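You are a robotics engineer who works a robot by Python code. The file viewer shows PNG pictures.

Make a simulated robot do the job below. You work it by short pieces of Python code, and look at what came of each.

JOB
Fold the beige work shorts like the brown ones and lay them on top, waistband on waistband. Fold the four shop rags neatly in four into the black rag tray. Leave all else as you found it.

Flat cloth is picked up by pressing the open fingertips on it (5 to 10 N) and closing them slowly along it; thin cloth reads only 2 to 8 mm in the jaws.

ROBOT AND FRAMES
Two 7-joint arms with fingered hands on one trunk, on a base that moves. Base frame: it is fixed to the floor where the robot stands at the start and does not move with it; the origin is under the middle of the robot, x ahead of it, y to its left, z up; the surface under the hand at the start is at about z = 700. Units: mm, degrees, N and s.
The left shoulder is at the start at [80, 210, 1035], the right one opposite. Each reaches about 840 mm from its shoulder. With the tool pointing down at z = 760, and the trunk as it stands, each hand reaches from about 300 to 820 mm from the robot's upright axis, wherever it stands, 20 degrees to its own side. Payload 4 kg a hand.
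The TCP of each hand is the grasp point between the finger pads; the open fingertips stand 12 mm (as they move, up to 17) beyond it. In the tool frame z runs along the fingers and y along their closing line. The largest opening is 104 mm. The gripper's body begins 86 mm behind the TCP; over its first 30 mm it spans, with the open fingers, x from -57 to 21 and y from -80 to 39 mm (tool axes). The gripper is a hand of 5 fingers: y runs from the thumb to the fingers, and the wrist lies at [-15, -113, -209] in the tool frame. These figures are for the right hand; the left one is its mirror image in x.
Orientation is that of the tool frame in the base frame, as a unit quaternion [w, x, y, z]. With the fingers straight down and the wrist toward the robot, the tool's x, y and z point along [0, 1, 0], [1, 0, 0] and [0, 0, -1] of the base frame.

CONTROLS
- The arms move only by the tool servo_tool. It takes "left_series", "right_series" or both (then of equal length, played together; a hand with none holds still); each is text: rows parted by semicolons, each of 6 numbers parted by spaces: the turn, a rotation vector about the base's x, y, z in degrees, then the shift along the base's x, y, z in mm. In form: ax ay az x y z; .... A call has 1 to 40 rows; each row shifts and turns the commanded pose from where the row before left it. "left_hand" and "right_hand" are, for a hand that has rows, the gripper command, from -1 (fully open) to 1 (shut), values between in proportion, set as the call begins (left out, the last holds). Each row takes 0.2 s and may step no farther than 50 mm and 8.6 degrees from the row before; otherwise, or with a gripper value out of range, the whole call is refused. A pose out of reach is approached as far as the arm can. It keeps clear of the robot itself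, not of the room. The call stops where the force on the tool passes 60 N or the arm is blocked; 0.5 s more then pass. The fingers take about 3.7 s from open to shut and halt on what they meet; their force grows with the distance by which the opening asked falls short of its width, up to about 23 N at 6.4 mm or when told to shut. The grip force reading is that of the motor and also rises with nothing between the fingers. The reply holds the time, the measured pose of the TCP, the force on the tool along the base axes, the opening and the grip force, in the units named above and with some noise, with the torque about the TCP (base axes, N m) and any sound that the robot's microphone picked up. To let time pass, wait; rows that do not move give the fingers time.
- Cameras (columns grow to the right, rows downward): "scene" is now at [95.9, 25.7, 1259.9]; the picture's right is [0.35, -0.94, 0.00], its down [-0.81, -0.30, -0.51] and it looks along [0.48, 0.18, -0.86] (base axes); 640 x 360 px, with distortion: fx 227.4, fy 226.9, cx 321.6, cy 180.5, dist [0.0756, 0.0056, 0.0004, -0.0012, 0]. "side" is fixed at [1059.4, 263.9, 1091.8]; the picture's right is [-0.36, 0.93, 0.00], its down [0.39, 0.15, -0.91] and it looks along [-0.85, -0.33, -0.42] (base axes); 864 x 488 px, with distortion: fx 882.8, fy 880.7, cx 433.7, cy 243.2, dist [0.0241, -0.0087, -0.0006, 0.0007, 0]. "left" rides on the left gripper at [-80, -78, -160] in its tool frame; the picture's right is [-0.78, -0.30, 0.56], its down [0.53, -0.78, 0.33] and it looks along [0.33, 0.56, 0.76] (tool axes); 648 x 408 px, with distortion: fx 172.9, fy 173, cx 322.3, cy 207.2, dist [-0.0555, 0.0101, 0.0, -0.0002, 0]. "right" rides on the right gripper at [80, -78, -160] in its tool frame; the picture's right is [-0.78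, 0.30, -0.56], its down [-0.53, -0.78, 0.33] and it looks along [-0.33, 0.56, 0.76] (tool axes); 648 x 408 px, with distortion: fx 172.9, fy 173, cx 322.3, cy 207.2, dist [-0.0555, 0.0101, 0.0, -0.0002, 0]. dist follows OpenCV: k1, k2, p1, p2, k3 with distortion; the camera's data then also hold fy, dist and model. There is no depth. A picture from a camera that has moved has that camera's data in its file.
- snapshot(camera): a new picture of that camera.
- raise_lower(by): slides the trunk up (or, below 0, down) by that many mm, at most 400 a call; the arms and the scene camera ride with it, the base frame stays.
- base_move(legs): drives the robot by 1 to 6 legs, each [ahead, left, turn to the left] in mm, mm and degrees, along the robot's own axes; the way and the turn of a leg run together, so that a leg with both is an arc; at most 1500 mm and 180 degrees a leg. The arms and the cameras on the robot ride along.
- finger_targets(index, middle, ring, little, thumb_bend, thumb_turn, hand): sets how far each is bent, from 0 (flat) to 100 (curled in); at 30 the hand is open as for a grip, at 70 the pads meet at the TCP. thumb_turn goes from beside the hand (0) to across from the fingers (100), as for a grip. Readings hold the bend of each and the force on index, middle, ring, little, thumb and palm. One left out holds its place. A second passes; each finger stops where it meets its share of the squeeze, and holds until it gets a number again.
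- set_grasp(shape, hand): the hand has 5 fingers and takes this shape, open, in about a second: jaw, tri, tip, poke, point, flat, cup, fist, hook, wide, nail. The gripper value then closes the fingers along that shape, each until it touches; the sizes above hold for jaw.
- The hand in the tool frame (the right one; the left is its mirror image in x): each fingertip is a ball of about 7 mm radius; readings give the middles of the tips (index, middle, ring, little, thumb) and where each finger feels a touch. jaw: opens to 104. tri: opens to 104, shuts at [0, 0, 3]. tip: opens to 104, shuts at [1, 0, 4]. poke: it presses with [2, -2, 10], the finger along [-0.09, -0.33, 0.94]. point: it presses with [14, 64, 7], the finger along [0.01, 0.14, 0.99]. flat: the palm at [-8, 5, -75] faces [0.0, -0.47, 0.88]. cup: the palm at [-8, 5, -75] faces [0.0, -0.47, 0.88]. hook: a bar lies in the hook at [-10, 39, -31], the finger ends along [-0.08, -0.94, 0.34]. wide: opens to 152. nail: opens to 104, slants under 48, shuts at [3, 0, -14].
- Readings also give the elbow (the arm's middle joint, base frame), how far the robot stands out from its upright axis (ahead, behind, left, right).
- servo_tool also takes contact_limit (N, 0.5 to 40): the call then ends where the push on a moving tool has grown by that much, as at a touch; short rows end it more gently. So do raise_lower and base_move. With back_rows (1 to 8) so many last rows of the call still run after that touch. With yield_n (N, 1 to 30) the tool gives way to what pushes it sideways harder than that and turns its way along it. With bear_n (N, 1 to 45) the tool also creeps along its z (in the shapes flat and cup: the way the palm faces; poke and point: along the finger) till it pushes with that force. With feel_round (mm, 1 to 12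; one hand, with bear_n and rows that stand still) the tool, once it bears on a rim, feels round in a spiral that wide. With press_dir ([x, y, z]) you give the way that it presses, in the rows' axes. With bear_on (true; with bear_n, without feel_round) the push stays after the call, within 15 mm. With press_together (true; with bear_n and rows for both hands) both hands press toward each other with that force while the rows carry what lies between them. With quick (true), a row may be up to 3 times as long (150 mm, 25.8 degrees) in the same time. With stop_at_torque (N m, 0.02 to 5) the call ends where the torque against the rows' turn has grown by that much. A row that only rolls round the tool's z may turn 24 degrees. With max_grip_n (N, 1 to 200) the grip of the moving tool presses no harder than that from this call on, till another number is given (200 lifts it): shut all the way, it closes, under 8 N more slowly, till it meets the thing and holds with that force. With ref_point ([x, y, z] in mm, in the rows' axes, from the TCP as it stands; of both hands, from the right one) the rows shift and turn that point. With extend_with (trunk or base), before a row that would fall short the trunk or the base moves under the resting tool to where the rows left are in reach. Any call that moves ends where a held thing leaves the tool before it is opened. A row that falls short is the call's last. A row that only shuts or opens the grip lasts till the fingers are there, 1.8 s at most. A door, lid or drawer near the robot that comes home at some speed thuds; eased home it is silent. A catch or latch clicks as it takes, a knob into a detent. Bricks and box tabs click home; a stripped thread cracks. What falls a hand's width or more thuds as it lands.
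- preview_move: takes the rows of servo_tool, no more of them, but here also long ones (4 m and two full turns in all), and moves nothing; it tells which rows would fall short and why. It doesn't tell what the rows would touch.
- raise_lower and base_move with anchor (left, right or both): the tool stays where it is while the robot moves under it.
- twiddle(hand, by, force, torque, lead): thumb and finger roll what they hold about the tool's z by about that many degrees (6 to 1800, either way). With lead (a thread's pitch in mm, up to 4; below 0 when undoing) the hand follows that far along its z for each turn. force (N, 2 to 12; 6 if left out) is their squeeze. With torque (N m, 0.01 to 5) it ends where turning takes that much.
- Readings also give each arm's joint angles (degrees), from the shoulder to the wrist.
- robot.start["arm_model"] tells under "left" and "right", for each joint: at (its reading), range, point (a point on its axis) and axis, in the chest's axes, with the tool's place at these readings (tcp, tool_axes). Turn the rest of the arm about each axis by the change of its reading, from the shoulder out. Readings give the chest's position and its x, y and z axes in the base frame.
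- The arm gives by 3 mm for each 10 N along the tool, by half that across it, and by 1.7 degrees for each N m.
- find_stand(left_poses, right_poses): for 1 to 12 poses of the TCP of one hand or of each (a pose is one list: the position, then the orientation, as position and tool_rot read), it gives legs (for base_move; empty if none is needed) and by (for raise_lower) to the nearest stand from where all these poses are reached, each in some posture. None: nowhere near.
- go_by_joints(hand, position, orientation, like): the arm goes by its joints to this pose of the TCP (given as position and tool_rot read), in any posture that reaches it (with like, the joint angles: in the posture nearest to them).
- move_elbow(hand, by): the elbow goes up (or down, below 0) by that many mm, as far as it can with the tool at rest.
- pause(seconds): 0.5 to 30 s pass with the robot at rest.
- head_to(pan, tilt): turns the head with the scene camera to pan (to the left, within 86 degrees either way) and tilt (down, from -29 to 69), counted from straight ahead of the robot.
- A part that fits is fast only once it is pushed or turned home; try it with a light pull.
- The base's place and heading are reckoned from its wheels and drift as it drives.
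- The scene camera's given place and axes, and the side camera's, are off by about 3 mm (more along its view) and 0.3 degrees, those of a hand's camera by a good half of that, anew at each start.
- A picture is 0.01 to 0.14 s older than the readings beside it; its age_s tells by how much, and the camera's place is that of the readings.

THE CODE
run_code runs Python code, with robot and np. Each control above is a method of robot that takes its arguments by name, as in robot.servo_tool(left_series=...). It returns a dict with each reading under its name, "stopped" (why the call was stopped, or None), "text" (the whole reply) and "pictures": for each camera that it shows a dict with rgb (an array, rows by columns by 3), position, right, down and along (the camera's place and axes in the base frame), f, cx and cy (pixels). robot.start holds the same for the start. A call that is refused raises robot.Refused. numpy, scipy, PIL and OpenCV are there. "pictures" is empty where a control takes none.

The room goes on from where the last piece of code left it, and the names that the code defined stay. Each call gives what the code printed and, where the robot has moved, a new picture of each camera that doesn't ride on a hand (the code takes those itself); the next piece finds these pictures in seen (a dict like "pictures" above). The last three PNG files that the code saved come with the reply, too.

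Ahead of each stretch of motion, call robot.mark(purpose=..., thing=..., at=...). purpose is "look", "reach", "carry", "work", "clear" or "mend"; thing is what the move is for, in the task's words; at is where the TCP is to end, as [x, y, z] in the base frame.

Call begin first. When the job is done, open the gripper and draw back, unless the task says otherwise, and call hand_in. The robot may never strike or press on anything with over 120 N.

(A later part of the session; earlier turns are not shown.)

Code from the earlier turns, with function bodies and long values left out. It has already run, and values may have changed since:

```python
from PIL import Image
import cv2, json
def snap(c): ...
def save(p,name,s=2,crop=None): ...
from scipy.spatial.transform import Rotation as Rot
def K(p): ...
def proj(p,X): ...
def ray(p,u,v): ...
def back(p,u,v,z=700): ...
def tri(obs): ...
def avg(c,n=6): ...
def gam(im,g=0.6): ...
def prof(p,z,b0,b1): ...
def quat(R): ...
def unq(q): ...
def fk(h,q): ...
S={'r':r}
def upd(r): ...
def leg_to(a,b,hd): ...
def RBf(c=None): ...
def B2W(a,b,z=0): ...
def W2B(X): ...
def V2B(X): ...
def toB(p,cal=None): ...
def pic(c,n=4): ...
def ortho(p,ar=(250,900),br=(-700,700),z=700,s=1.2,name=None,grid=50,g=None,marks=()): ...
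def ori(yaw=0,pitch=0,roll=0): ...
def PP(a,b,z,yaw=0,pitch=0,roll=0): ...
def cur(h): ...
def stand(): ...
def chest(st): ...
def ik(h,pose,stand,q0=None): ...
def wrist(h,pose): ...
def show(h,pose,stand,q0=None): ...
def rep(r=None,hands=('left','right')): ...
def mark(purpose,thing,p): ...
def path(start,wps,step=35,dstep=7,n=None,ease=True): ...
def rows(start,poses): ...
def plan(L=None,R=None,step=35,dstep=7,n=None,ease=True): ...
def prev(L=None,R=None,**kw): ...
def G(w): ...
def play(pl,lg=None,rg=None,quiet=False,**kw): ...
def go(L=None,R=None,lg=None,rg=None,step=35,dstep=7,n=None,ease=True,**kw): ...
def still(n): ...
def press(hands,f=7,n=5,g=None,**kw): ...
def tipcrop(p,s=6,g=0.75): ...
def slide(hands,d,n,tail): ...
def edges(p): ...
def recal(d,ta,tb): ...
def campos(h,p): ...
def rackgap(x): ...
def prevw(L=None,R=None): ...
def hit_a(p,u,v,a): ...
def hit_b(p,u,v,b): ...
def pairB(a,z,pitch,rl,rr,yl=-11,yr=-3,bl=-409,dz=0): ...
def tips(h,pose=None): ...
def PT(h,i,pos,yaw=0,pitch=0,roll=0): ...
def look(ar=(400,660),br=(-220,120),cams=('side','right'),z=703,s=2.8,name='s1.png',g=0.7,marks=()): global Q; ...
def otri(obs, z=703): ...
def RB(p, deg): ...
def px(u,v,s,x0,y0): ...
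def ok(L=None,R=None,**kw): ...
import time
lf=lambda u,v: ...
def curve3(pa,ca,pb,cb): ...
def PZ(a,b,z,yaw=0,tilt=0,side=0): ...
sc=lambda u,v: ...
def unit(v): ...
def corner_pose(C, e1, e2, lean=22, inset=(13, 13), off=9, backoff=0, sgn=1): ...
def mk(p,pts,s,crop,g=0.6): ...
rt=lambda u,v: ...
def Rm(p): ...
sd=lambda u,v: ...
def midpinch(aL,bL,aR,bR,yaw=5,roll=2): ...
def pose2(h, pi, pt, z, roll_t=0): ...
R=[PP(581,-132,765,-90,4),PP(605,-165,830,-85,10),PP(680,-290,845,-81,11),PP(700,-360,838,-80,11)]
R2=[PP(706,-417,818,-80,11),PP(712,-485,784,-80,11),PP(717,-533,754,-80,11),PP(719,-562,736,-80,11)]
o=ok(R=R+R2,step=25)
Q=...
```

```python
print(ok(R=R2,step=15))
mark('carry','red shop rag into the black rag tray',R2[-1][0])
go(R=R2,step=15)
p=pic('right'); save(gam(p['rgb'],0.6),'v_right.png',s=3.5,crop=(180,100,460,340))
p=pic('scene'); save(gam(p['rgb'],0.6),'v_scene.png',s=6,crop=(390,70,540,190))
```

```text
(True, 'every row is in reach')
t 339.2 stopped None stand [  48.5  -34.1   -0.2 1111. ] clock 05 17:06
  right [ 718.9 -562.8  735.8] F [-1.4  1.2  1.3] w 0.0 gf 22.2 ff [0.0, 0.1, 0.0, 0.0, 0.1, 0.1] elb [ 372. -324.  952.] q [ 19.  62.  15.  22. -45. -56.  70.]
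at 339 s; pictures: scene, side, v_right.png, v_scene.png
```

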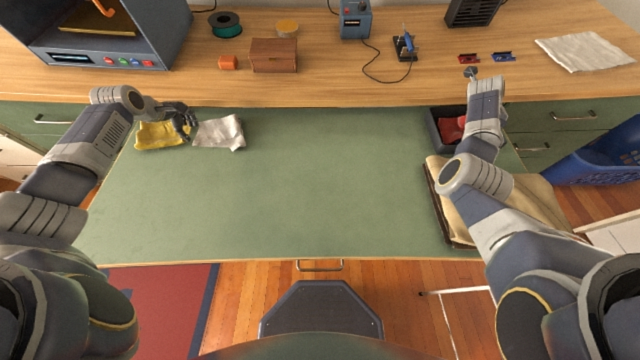

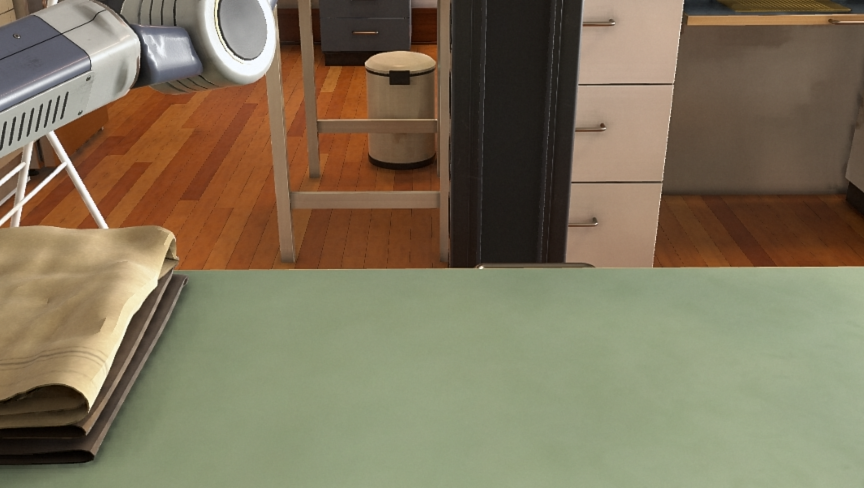

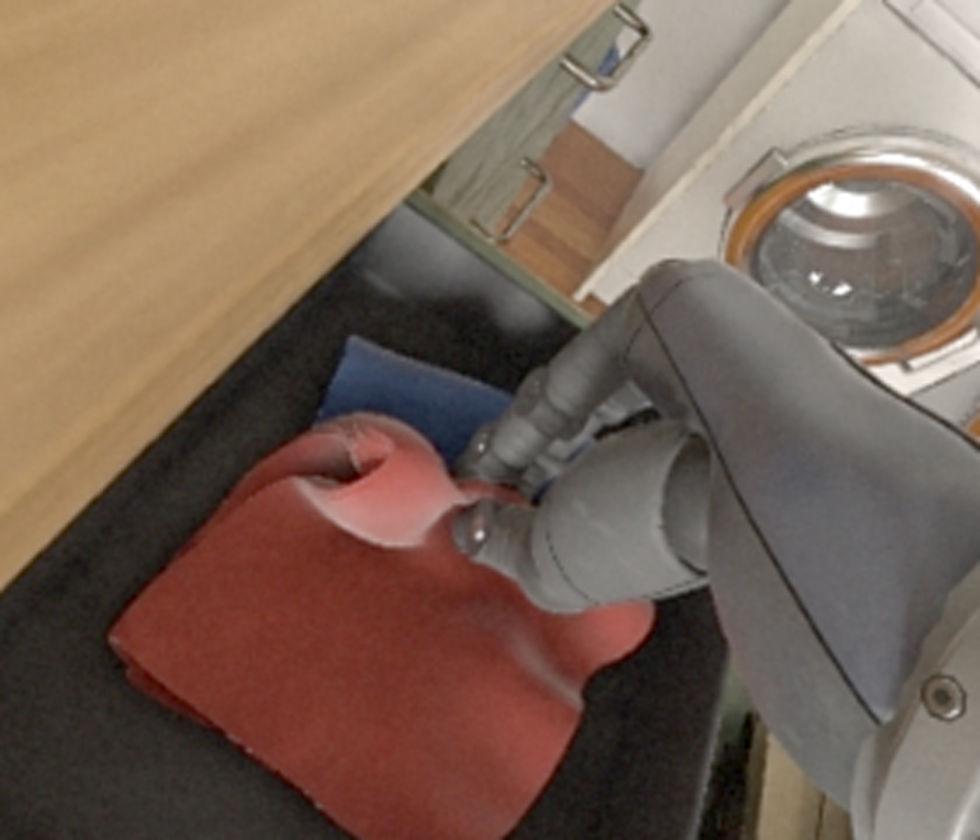

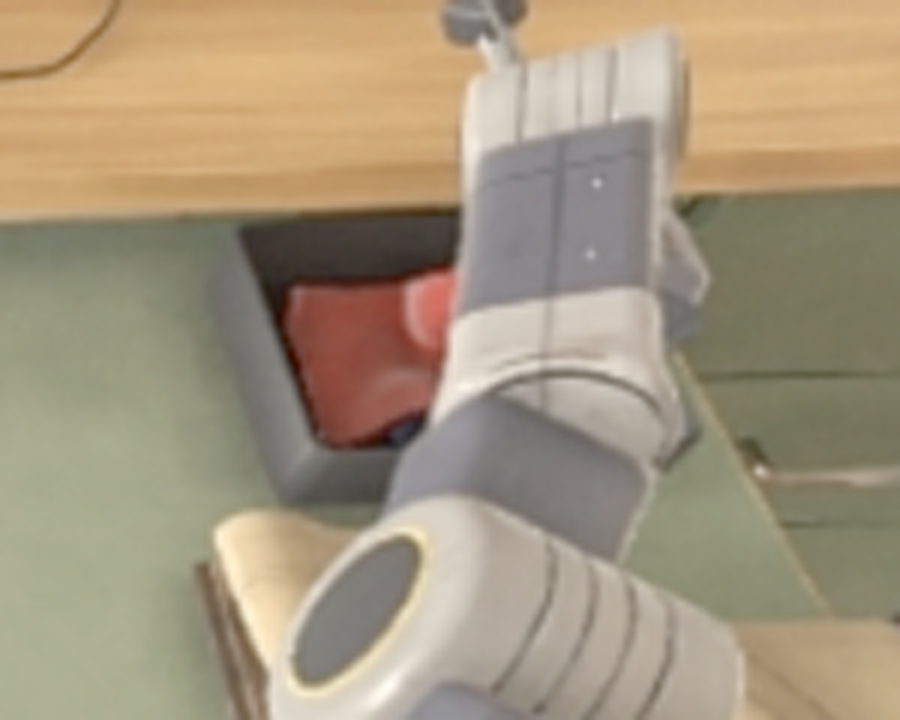

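```python
mark('clear','red shop rag',(700,-560,830))
go(R=[PP(719,-571,741,-80,11)],rg=G(22),n=5,contact_limit=None) if False else None
go(R=[PP(719,-571,741,-80,11)],rg=G(22),n=5)
go(R=[PP(719,-584,752,-80,11),PP(716,-592,772,-80,11),PP(706,-580,812,-78,11)],step=14)
p=pic('right'); save(gam(p['rgb'],0.6),'v_right.png',s=3.5,crop=(180,100,460,340))
p=pic('scene'); save(gam(p['rgb'],0.6),'v_scene.png',s=6,crop=(390,70,540,190))
```

```text
t 341.0 stopped None stand [  48.5  -34.1   -0.2 1111. ] clock 05 17:07
  right [ 718.  -570.1  740.6] F [-1.  -0.6  0.8] w 22.6 gf 0.2 ff [0.0, 0.0, 0.1, 0.0, 0.1, 0.0] elb [ 373. -328.  955.] q [ 19.  62.  15.  22. -44. -56.  69.]
t 343.4 stopped None stand [  48.5  -34.1   -0.2 1111. ] clock 05 17:07
  right [ 706.9 -580.4  813. ] F [-0.8 -0.9 -0.3] w 22.6 gf 0.0 ff [0.0, 0.1, 0.0, 0.1, 0.1, 0.0] elb [ 372. -324.  952.] q [ 19.  62.  17.  38. -40. -65.  56.]
at 343 s; pictures: scene, side, v_right.png, v_scene.png
```

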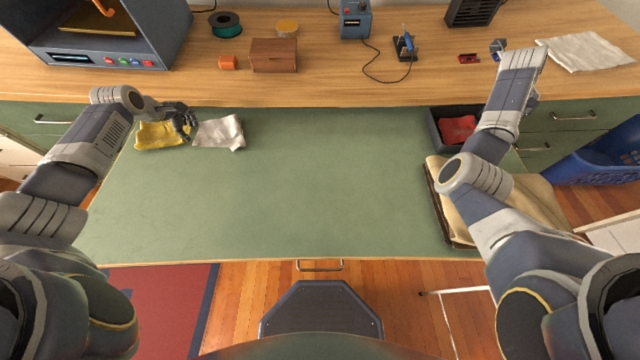

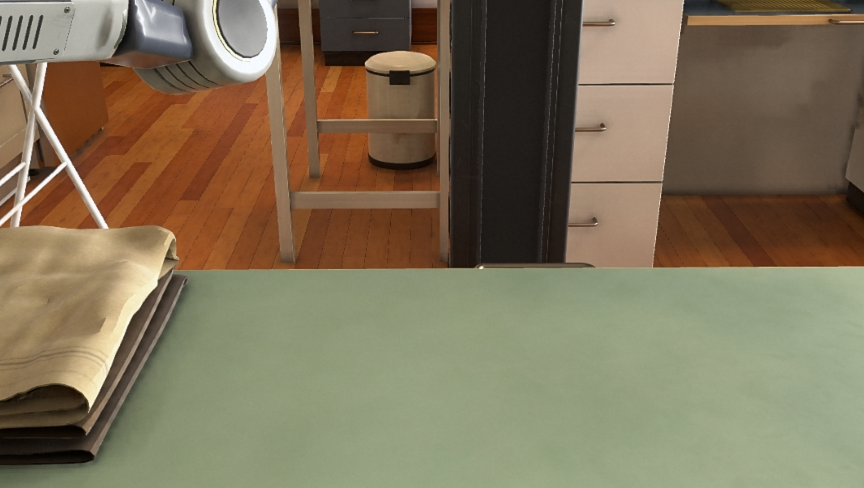

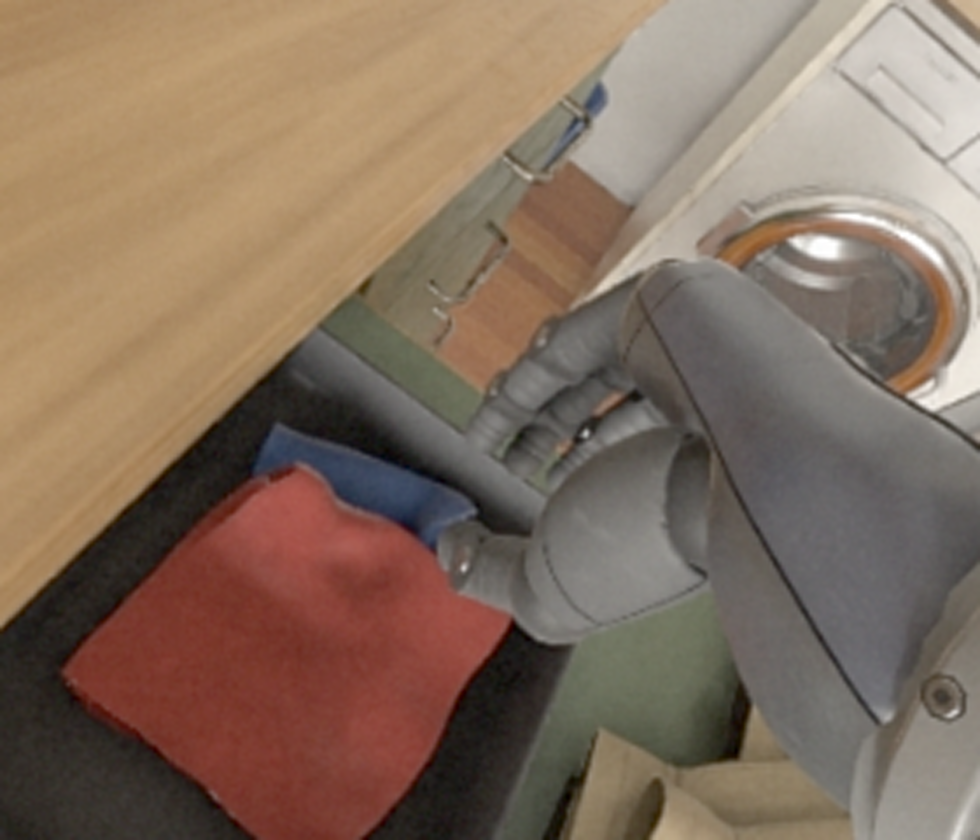

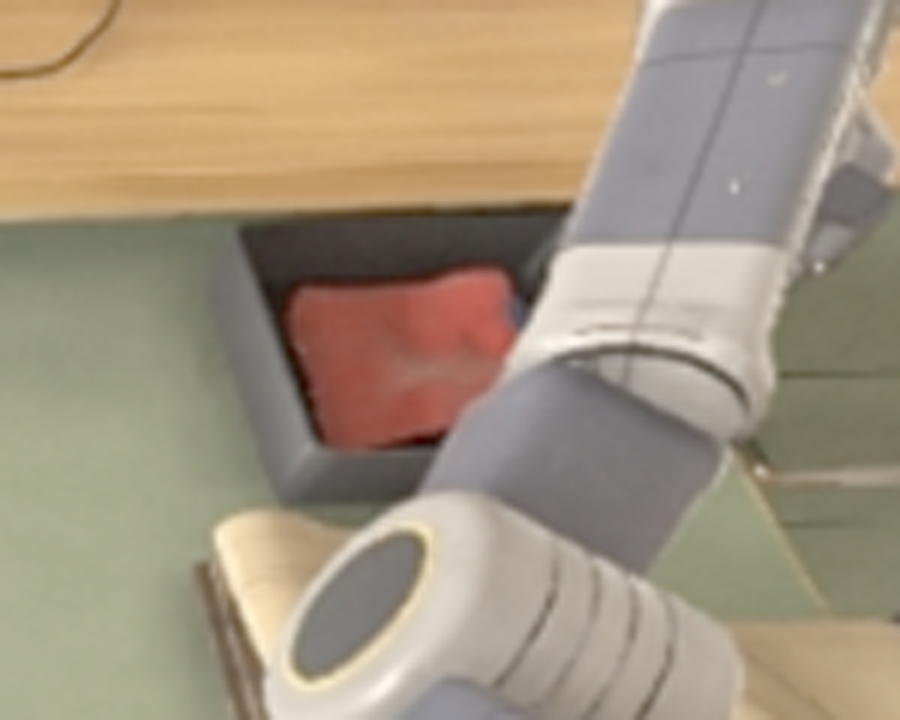

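```python
QR2={'right':pic('right'),'scene':pic('scene')}
T=tips('left');print(T.round(1))
look(ar=(620,840),br=(230,470),cams=('left','scene'),z=704,s=3.2,marks=[(684,391),(738,393)])
save(gam(Q['left']['rgb'],0.7),'v_left.png',s=3.5,crop=(180,100,460,340))
```

```text
[[733.3 386.3 744.2]
 [732.9 402.5 744.5]
 [734.5 420.3 748.1]
 [736.8 434.4 760.6]
 [670.9 391.7 745.8]]
at 343 s; pictures: s1.png, v_left.png
```

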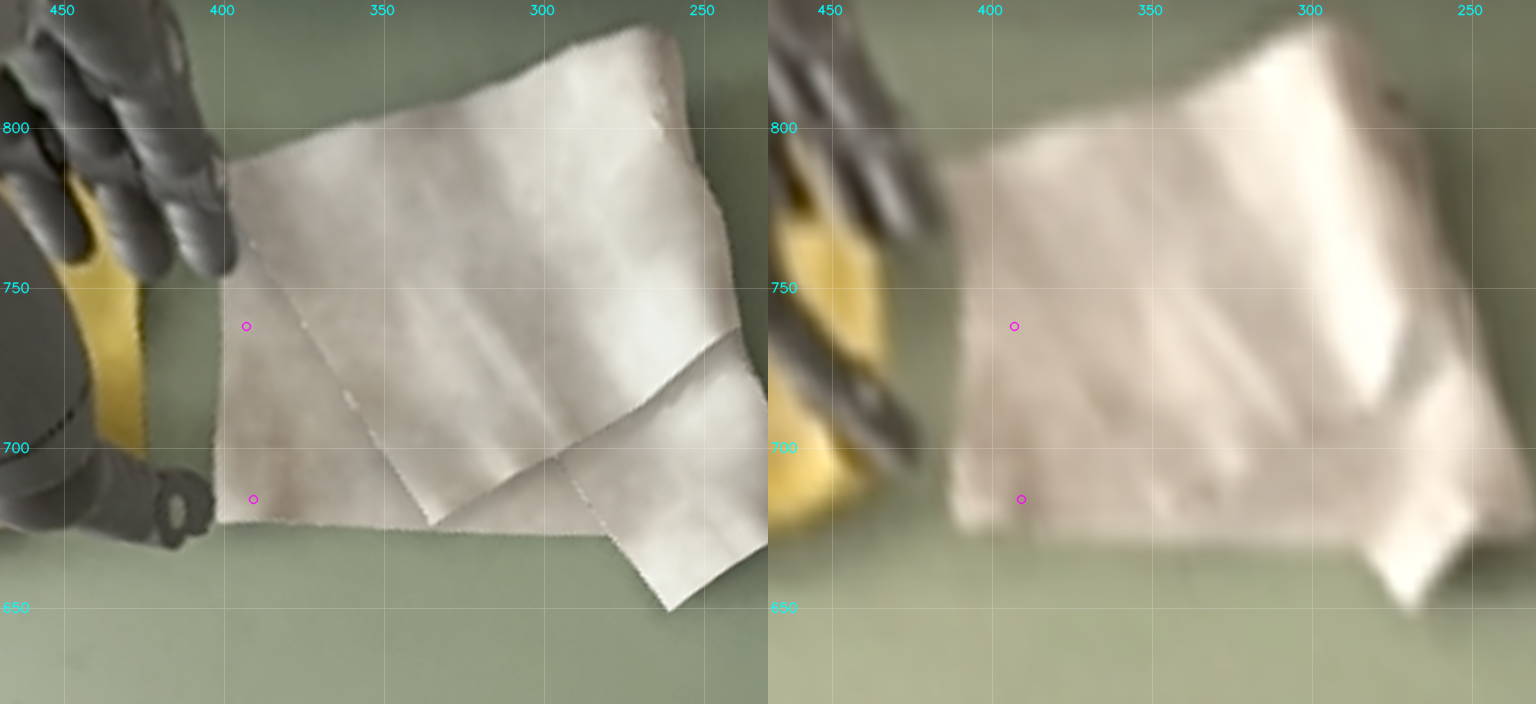

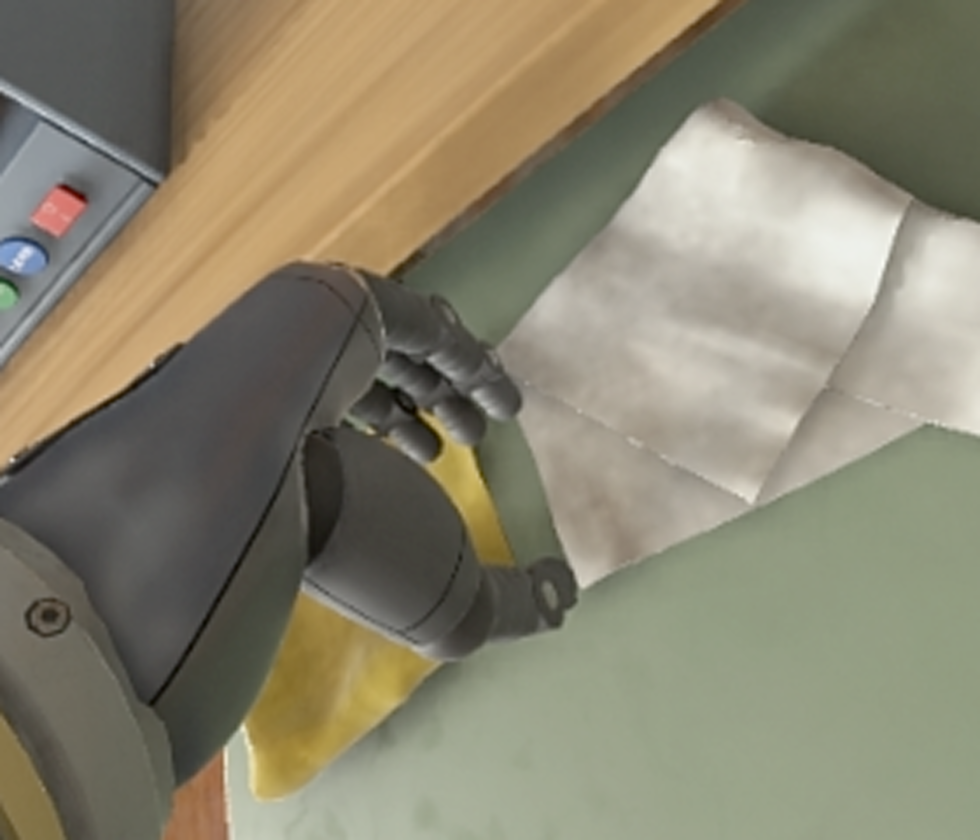

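```python
pw,w,yw=pose2('left',(738,393),(684,391),715.5);print(pw[0].round(1),w,yw)
LW=PP(pw[0][0],pw[0][1],715.5,yw,0,3)
Tl=np.array(S['r']['left_fingertips']).copy();Tl[:4,1]-=(47-w)/2;Tl[4,1]+=(47-w)/2
print((LW[0]+LW[1].apply(Tl)).round(1))
e1=np.array([.29,.28,.92]);e2=np.array([.72,.64,-.22])
RWAIT=corner_pose((516,-51,835),e1,e2,backoff=95);print(RWAIT[0].round(1),RWAIT[1].as_matrix().round(2))
from scipy.spatial.transform import Slerp
c=cur('right')
sl=Slerp([0,1],Rot.concatenate([c[1],RWAIT[1]]))
RP=[(np.array([640,-470,860.]),sl(0.25)),(np.array([510,-250,885.]),sl(0.72)),RWAIT]
print(ok(L=[LW],R=RP))
```

```text
[710.6 395.  715.5] 39.70288632839021 8.496077542947653
[[738.6 393.5 711.3]
 [735.8 409.4 712.5]
 [734.6 427.  717. ]
 [734.8 440.7 730.1]
 [683.3 390.6 712.6]]
[481.  -92.7 910.2] [[ 0.5  0.7  0.5]
 [ 0.5 -0.7  0.5]
 [ 0.7  0.  -0.7]]
(True, 'every row is in reach')
at 343 s; pictures: scene, side
```

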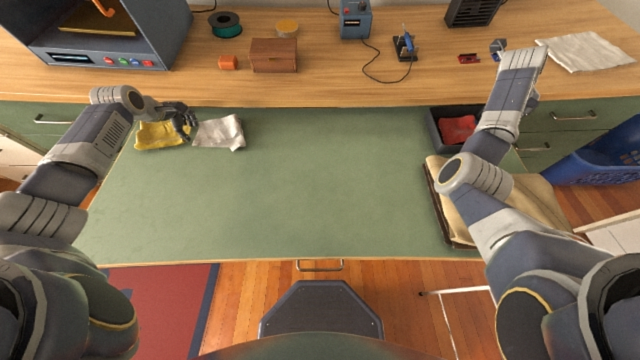

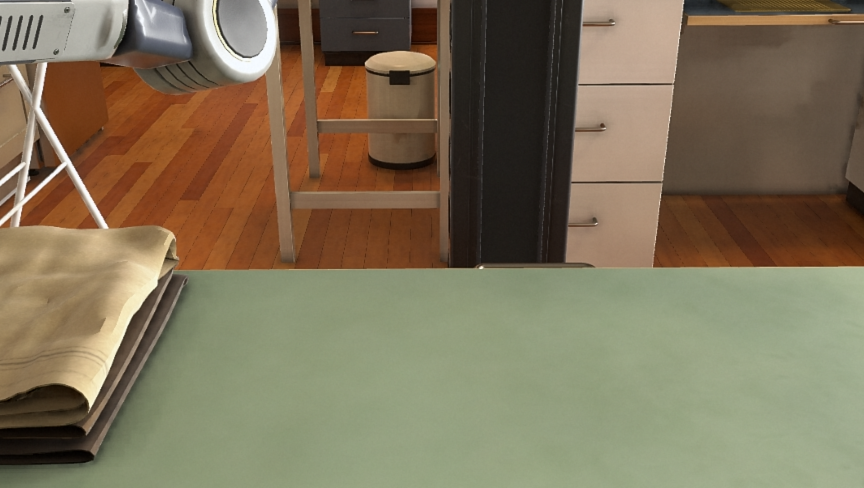

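```python
pw,w,yw=pose2('left',(743,393.5),(684,391),715.5);print(pw[0].round(1),w,yw)
LW=PP(pw[0][0],pw[0][1],715.5,yw,0,3)
RWAIT=corner_pose((516,-51,835),e1,e2,backoff=110)
RP=[(np.array([640,-470,860.]),sl(0.25)),(np.array([510,-250,895.]),sl(0.72)),RWAIT]
mark('reach','white shop rag, bare corner',LW[0])
go(L=[LW],R=RP,lg=G(w),rg=G(26),step=40)
press(['left'],8,3);print(tips('left').round(1))
press(['left'],8,3,g=1)
p=pic('left');save(gam(p['rgb'],0.7),'v_left.png',s=4,crop=(210,130,430,320))
```

```text
[713.1 395.2 715.5] 44.74734036533058 8.25786447051779
t 347.8 stopped None stand [  48.5  -34.1   -0.2 1110.8] clock 05 17:08
  left [713.4 395.3 715. ] F [ 0.9 -1.   1.8] w 44.9 gf 0.1 ff [0.1, 0.0, 0.0, 0.1, 0.0, 0.1] elb [300. 379. 967.] q [ 47.  62. -75.  44.  53. -43.   7.]
  right [ 472.7 -100.6  921.2] F [-1.5 -0.2  1.6] w 25.9 gf 0.1 ff [0.0, 0.0, 0.0, 0.0, 0.0, 0.0] elb [ 146. -231.  811.] q [-41.   8.  -0. 134. -37. -94.  84.]
t 348.6 stopped None stand [  48.5  -34.1   -0.2 1110.9] clock 05 17:08
  left [713.9 395.2 712.6] F [ 0.1 -0.2  6.1] w 45.0 gf 0.2 ff [0.0, 0.0, 0.0, 0.1, 0.2, 0.0] elb [300. 378. 966.] q [ 47.  62. -74.  43.  53. -42.   7.]
[[744.  393.6 708.6]
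 [741.6 410.2 709.5]
 [739.7 427.4 714.2]
 [739.2 442.2 726.6]
 [683.3 391.2 708.8]]
t 351.6 stopped None stand [  48.5  -34.1   -0.2 1110.8] clock 05 17:08
  left [714.3 395.  713.3] F [ 0.4 -1.1  8. ] w 0.0 gf 23.3 ff [0.1, 0.0, 0.1, 0.1, 0.1, 0.1] elb [300. 378. 966.] q [ 47.  62. -74.  43.  53. -42.   6.]
at 352 s; pictures: scene, side, v_left.png
```

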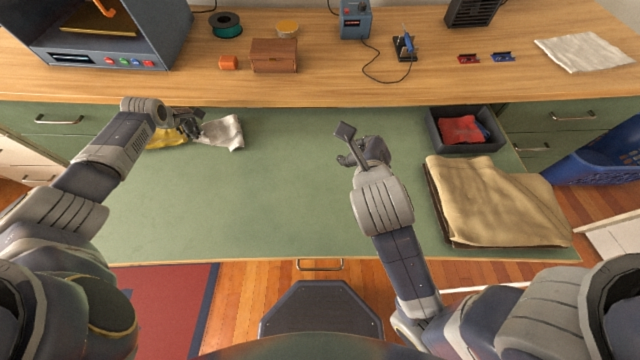

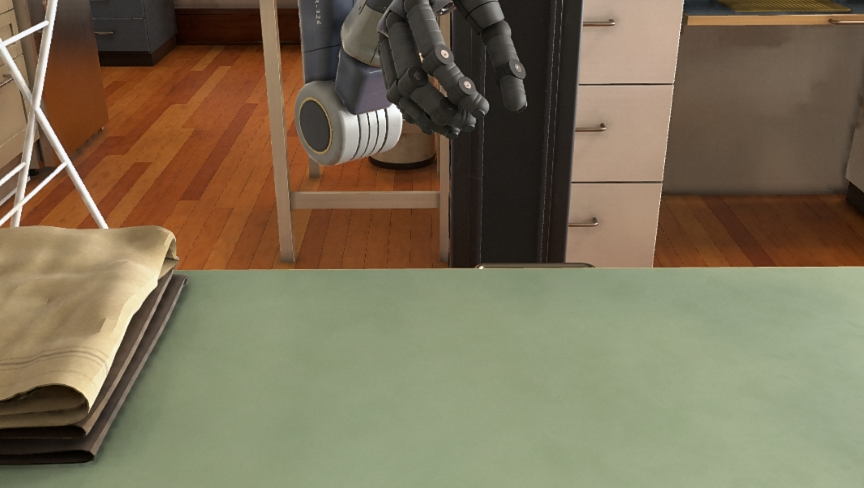

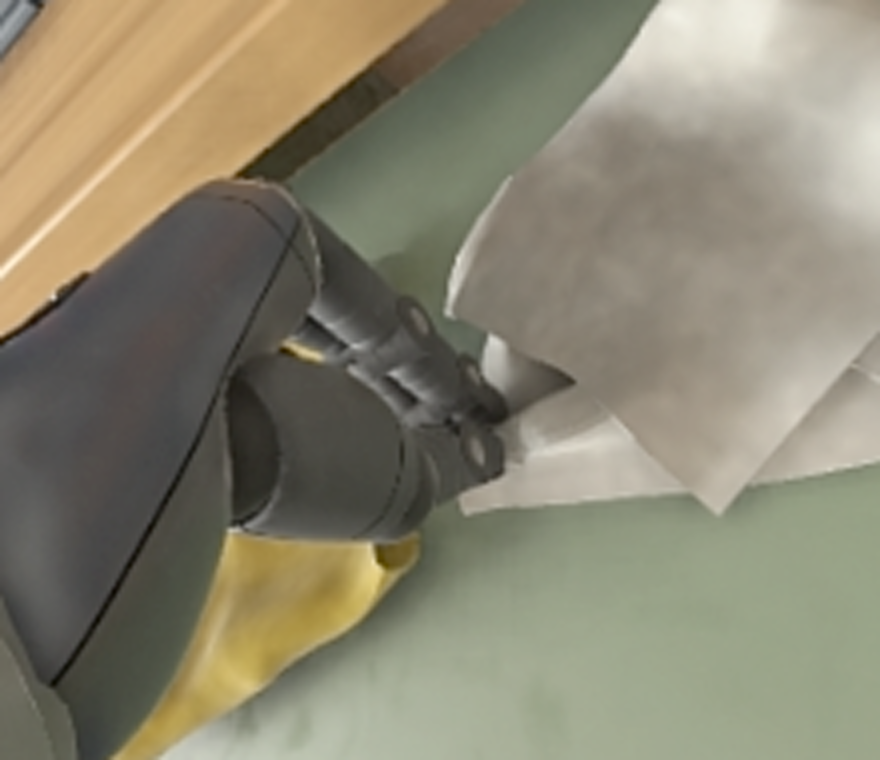

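```python
LP=[PP(692,388,735,8,3,2),PP(632,325,822,4,14,0),PP(568,200,940,0,28),PZ(535,95,1008,-22,35),PZ(515,15,1016,-65,35)]
print(ok(L=LP,step=35))
mark('carry','white shop rag, lifted to hang open',LP[-1][0])
go(L=LP,step=35)
Q={c:pic(c) for c in ['side','right','scene','left']}
save(gam(Q['right']['rgb'],0.7),'v_right.png',s=2)
save(gam(Q['side']['rgb'],0.8),'v_side.png',s=1.5)
save(gam(Q['scene']['rgb'],0.7),'v_scene.png',s=4,crop=(200,60,440,260))
```

```text
(True, 'every row is in reach')
t 359.1 stopped None stand [  48.5  -34.1   -0.2 1111.6] clock 05 17:10
  left [ 513.8   15.2 1012.6] F [0.9 1.4 2.1] w 0.0 gf 22.7 ff [0.0, 0.0, 0.0, 0.1, 0.0, 0.0] elb [259. 410. 975.] q [ 58.  64. -68. 111.  98. -50. -25.]
at 359 s; pictures: scene, side, v_right.png, v_side.png, v_scene.png
```

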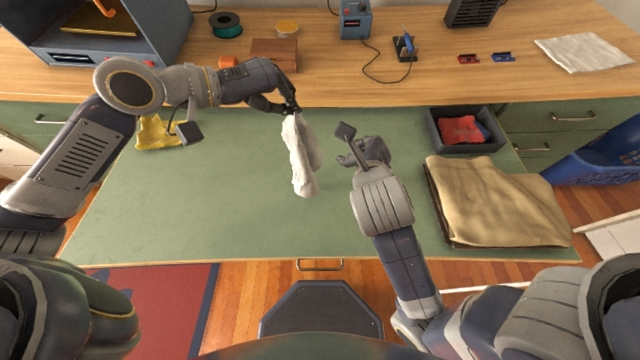

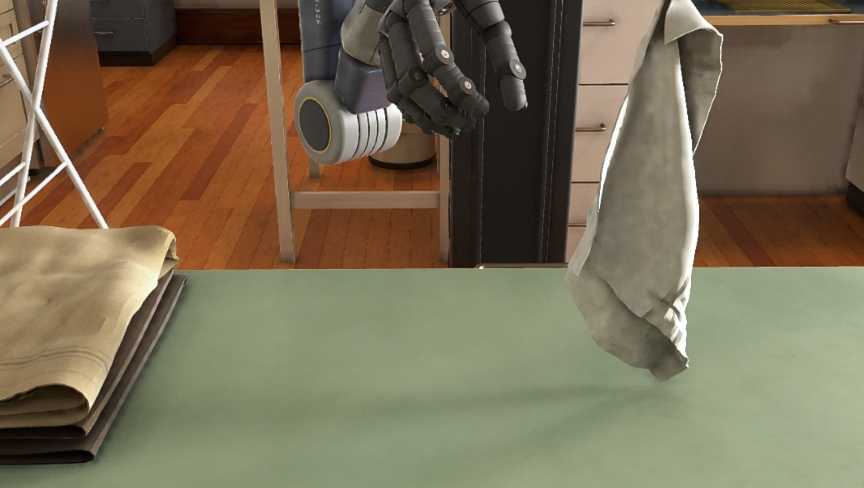

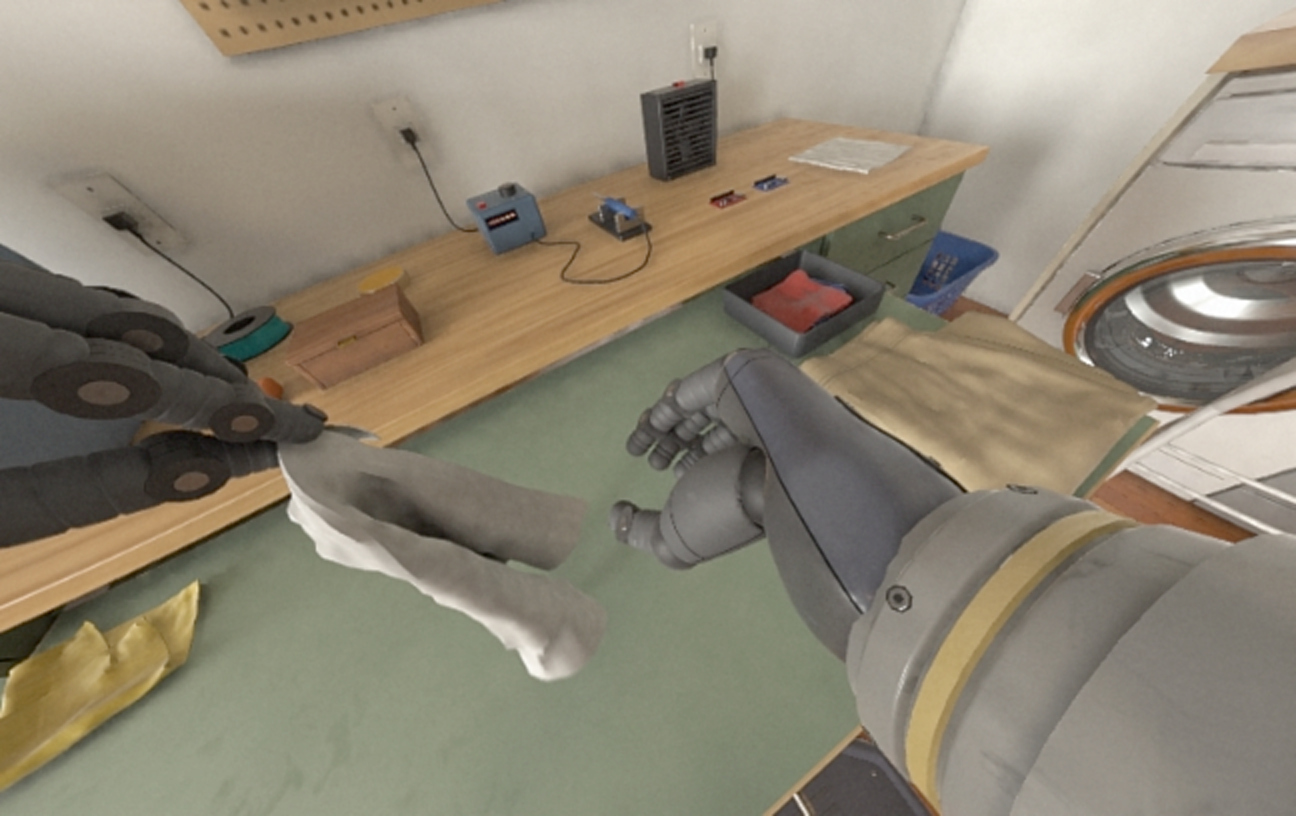

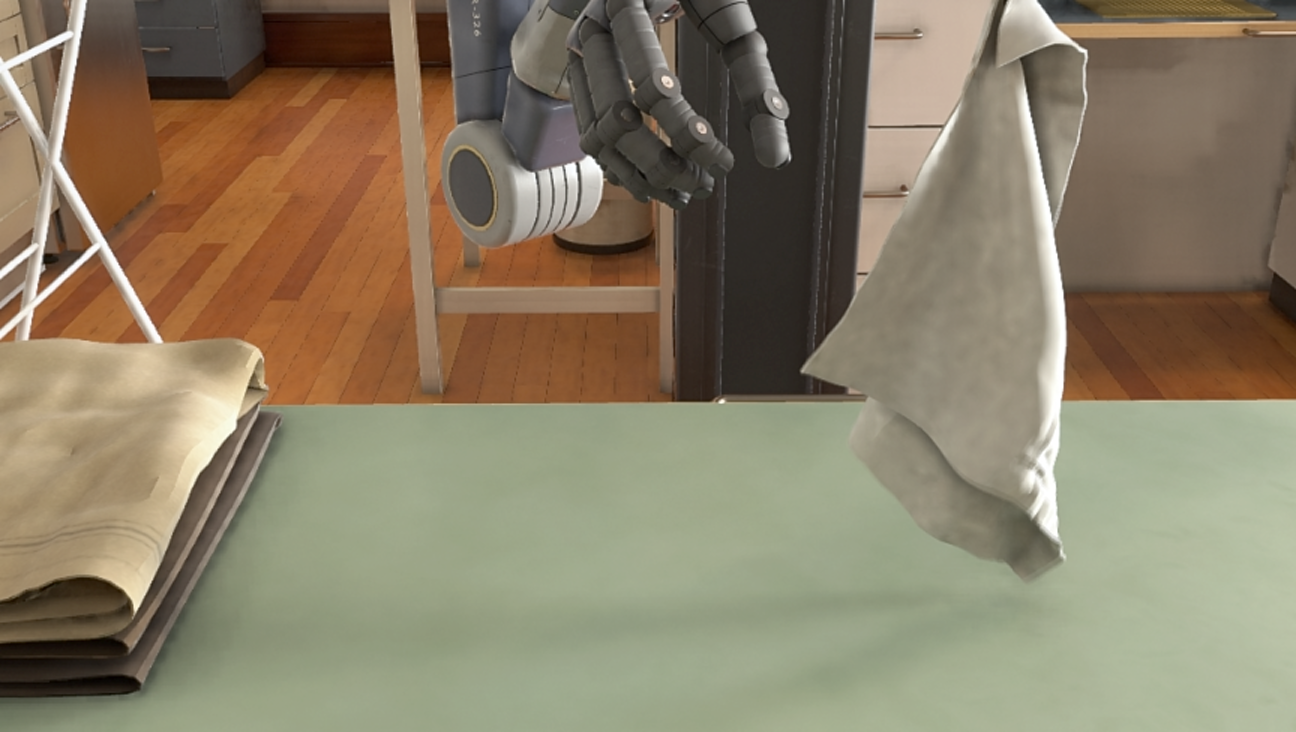

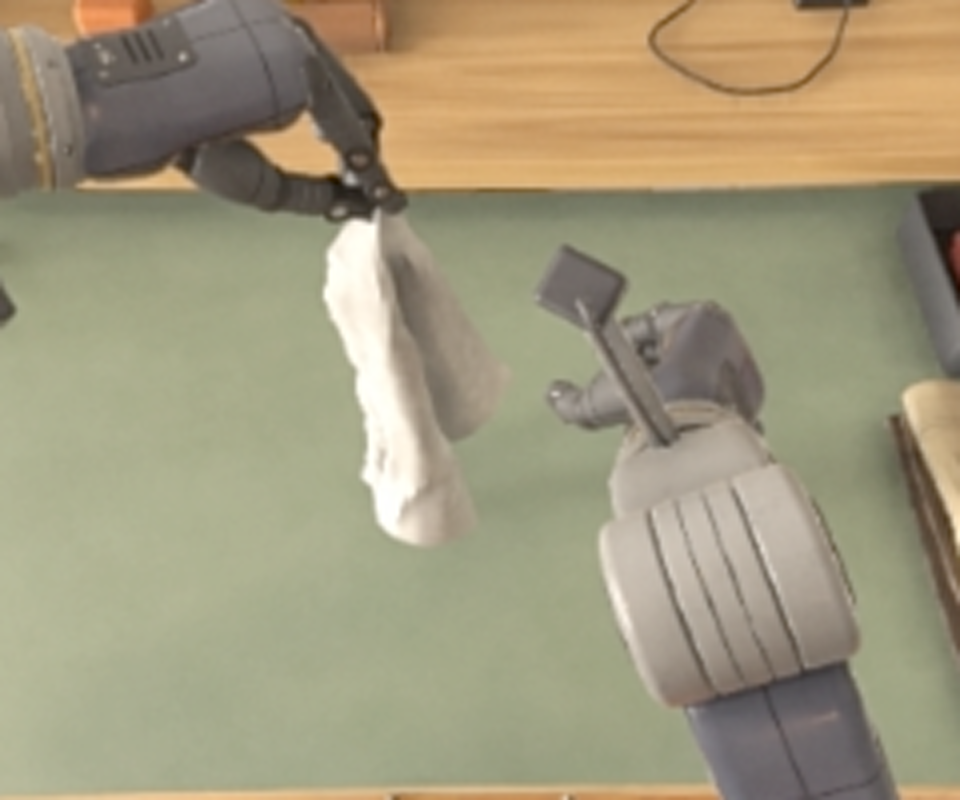

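```python
time.sleep(1.5)
Q={c:pic(c) for c in ['side','right','scene','left']}
save(gam(Q['right']['rgb'],0.7),'v_right.png',s=5,crop=(120,190,340,360))
save(gam(Q['side']['rgb'],0.8),'v_side.png',s=2.2,crop=(440,0,800,420))
a=cv2.resize(gam(Q['scene']['rgb'],0.8)[90:220,260:360],None,fx=7,fy=7,interpolation=cv2.INTER_CUBIC)
b=cv2.resize(gam(Q['left']['rgb'],0.8)[180:408,230:480],None,fx=4,fy=4,interpolation=cv2.INTER_CUBIC)
Image.fromarray(np.hstack([a,b[:910]])).save('v_scene.png')
```

```text
at 362 s; pictures: v_right.png, v_side.png, v_scene.png
```

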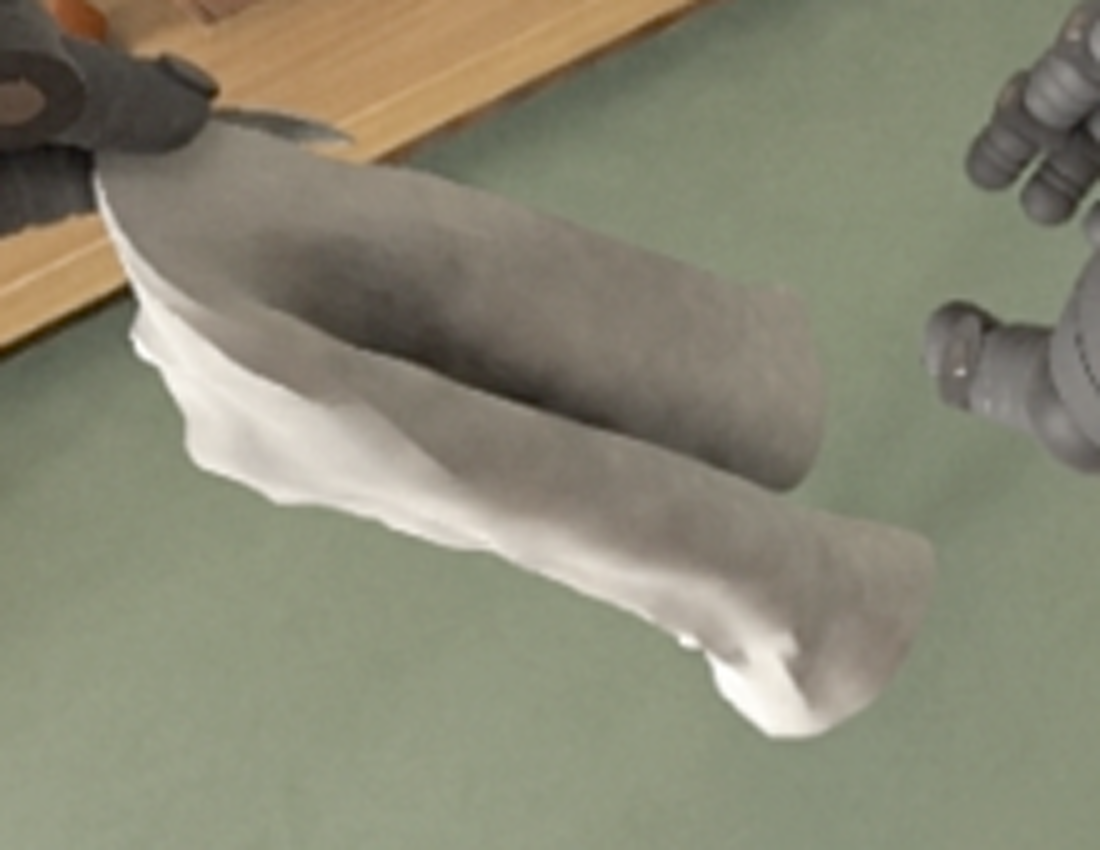

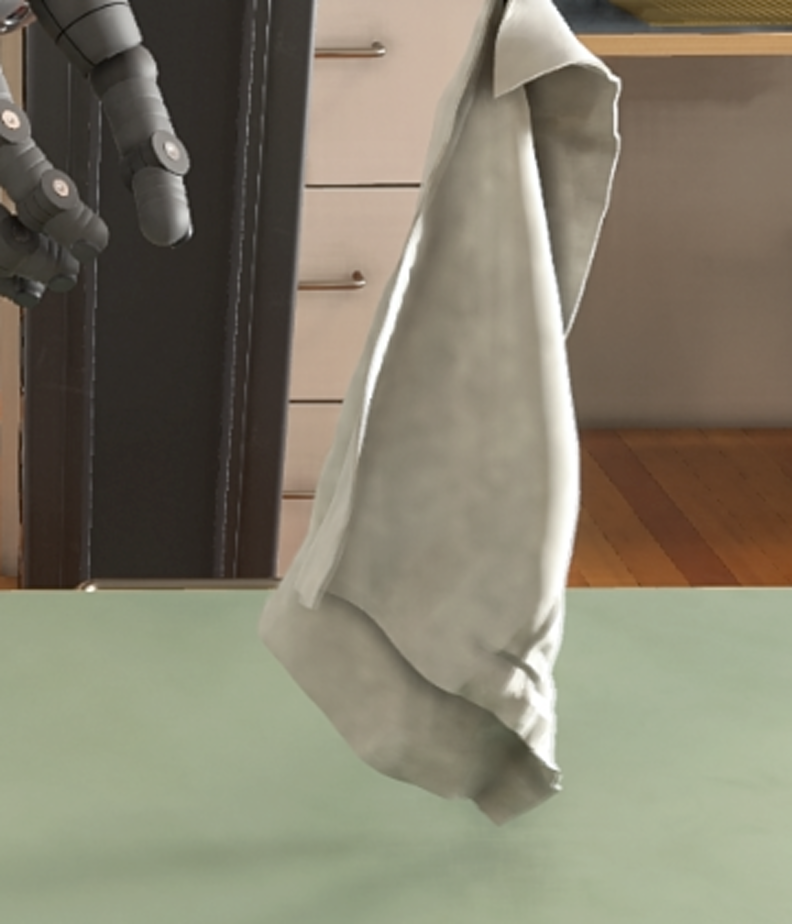

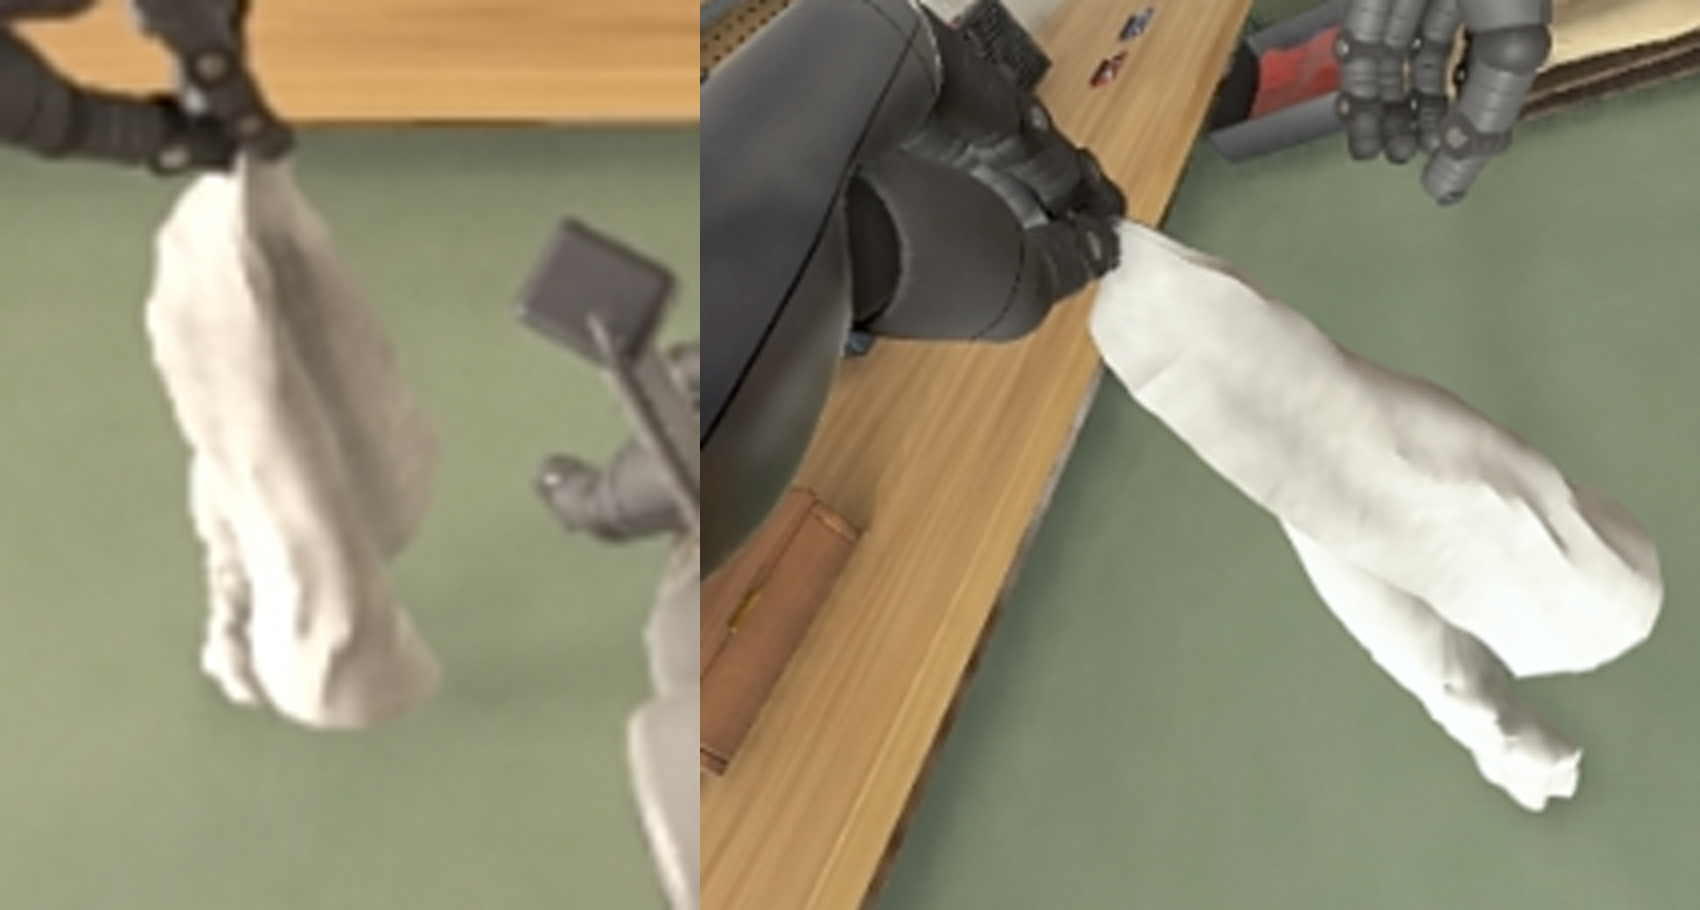

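```python
ims=[];SS=[]
for i in range(6):
    p=pic('side',1);SS.append(p);ims.append(cv2.resize(gam(p['rgb'],0.8)[130:400,510:710],None,fx=1.5,fy=1.5,interpolation=cv2.INTER_CUBIC));time.sleep(0.25)
Image.fromarray(np.hstack(ims)).save('s1.png')
```

```text
at 364 s; pictures: s1.png
```

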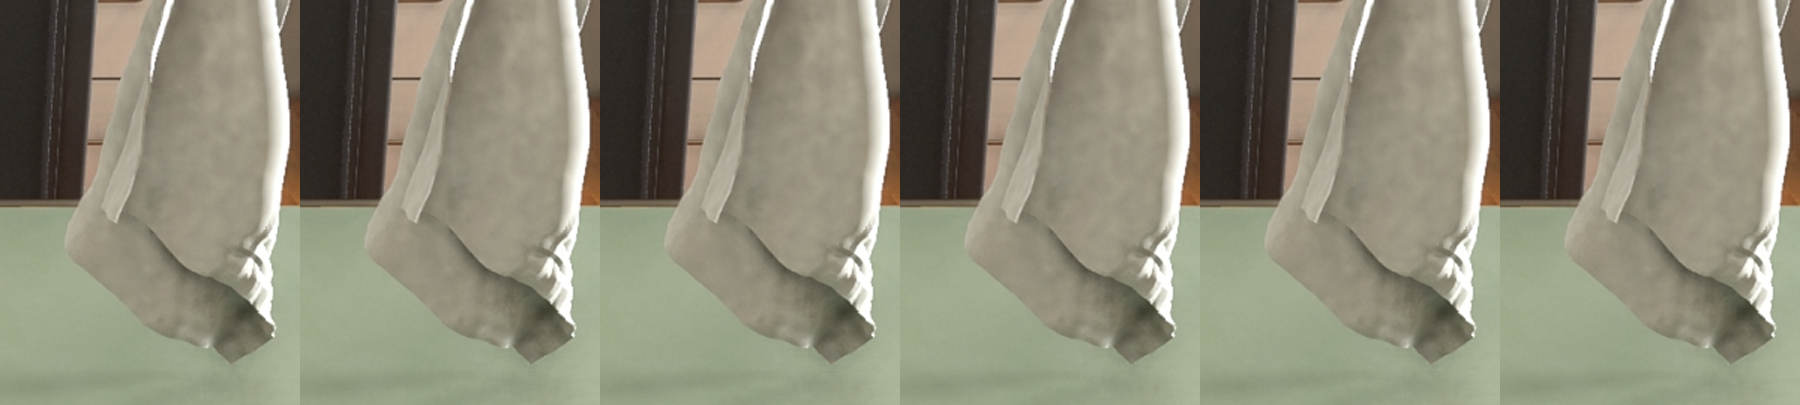

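```python
Q={c:pic(c,6) for c in ['side','right','scene','left']}
save(gam(Q['right']['rgb'],1.0),'v_right.png',s=8,crop=(190,210,320,320))
save(gam(Q['side']['rgb'],1.0),'v_side.png',s=5,crop=(540,130,700,320))
save(gam(Q['scene']['rgb'],1.1),'v_scene.png',s=12,crop=(280,105,345,190))
```

```text
at 364 s; pictures: v_right.png, v_side.png, v_scene.png
```

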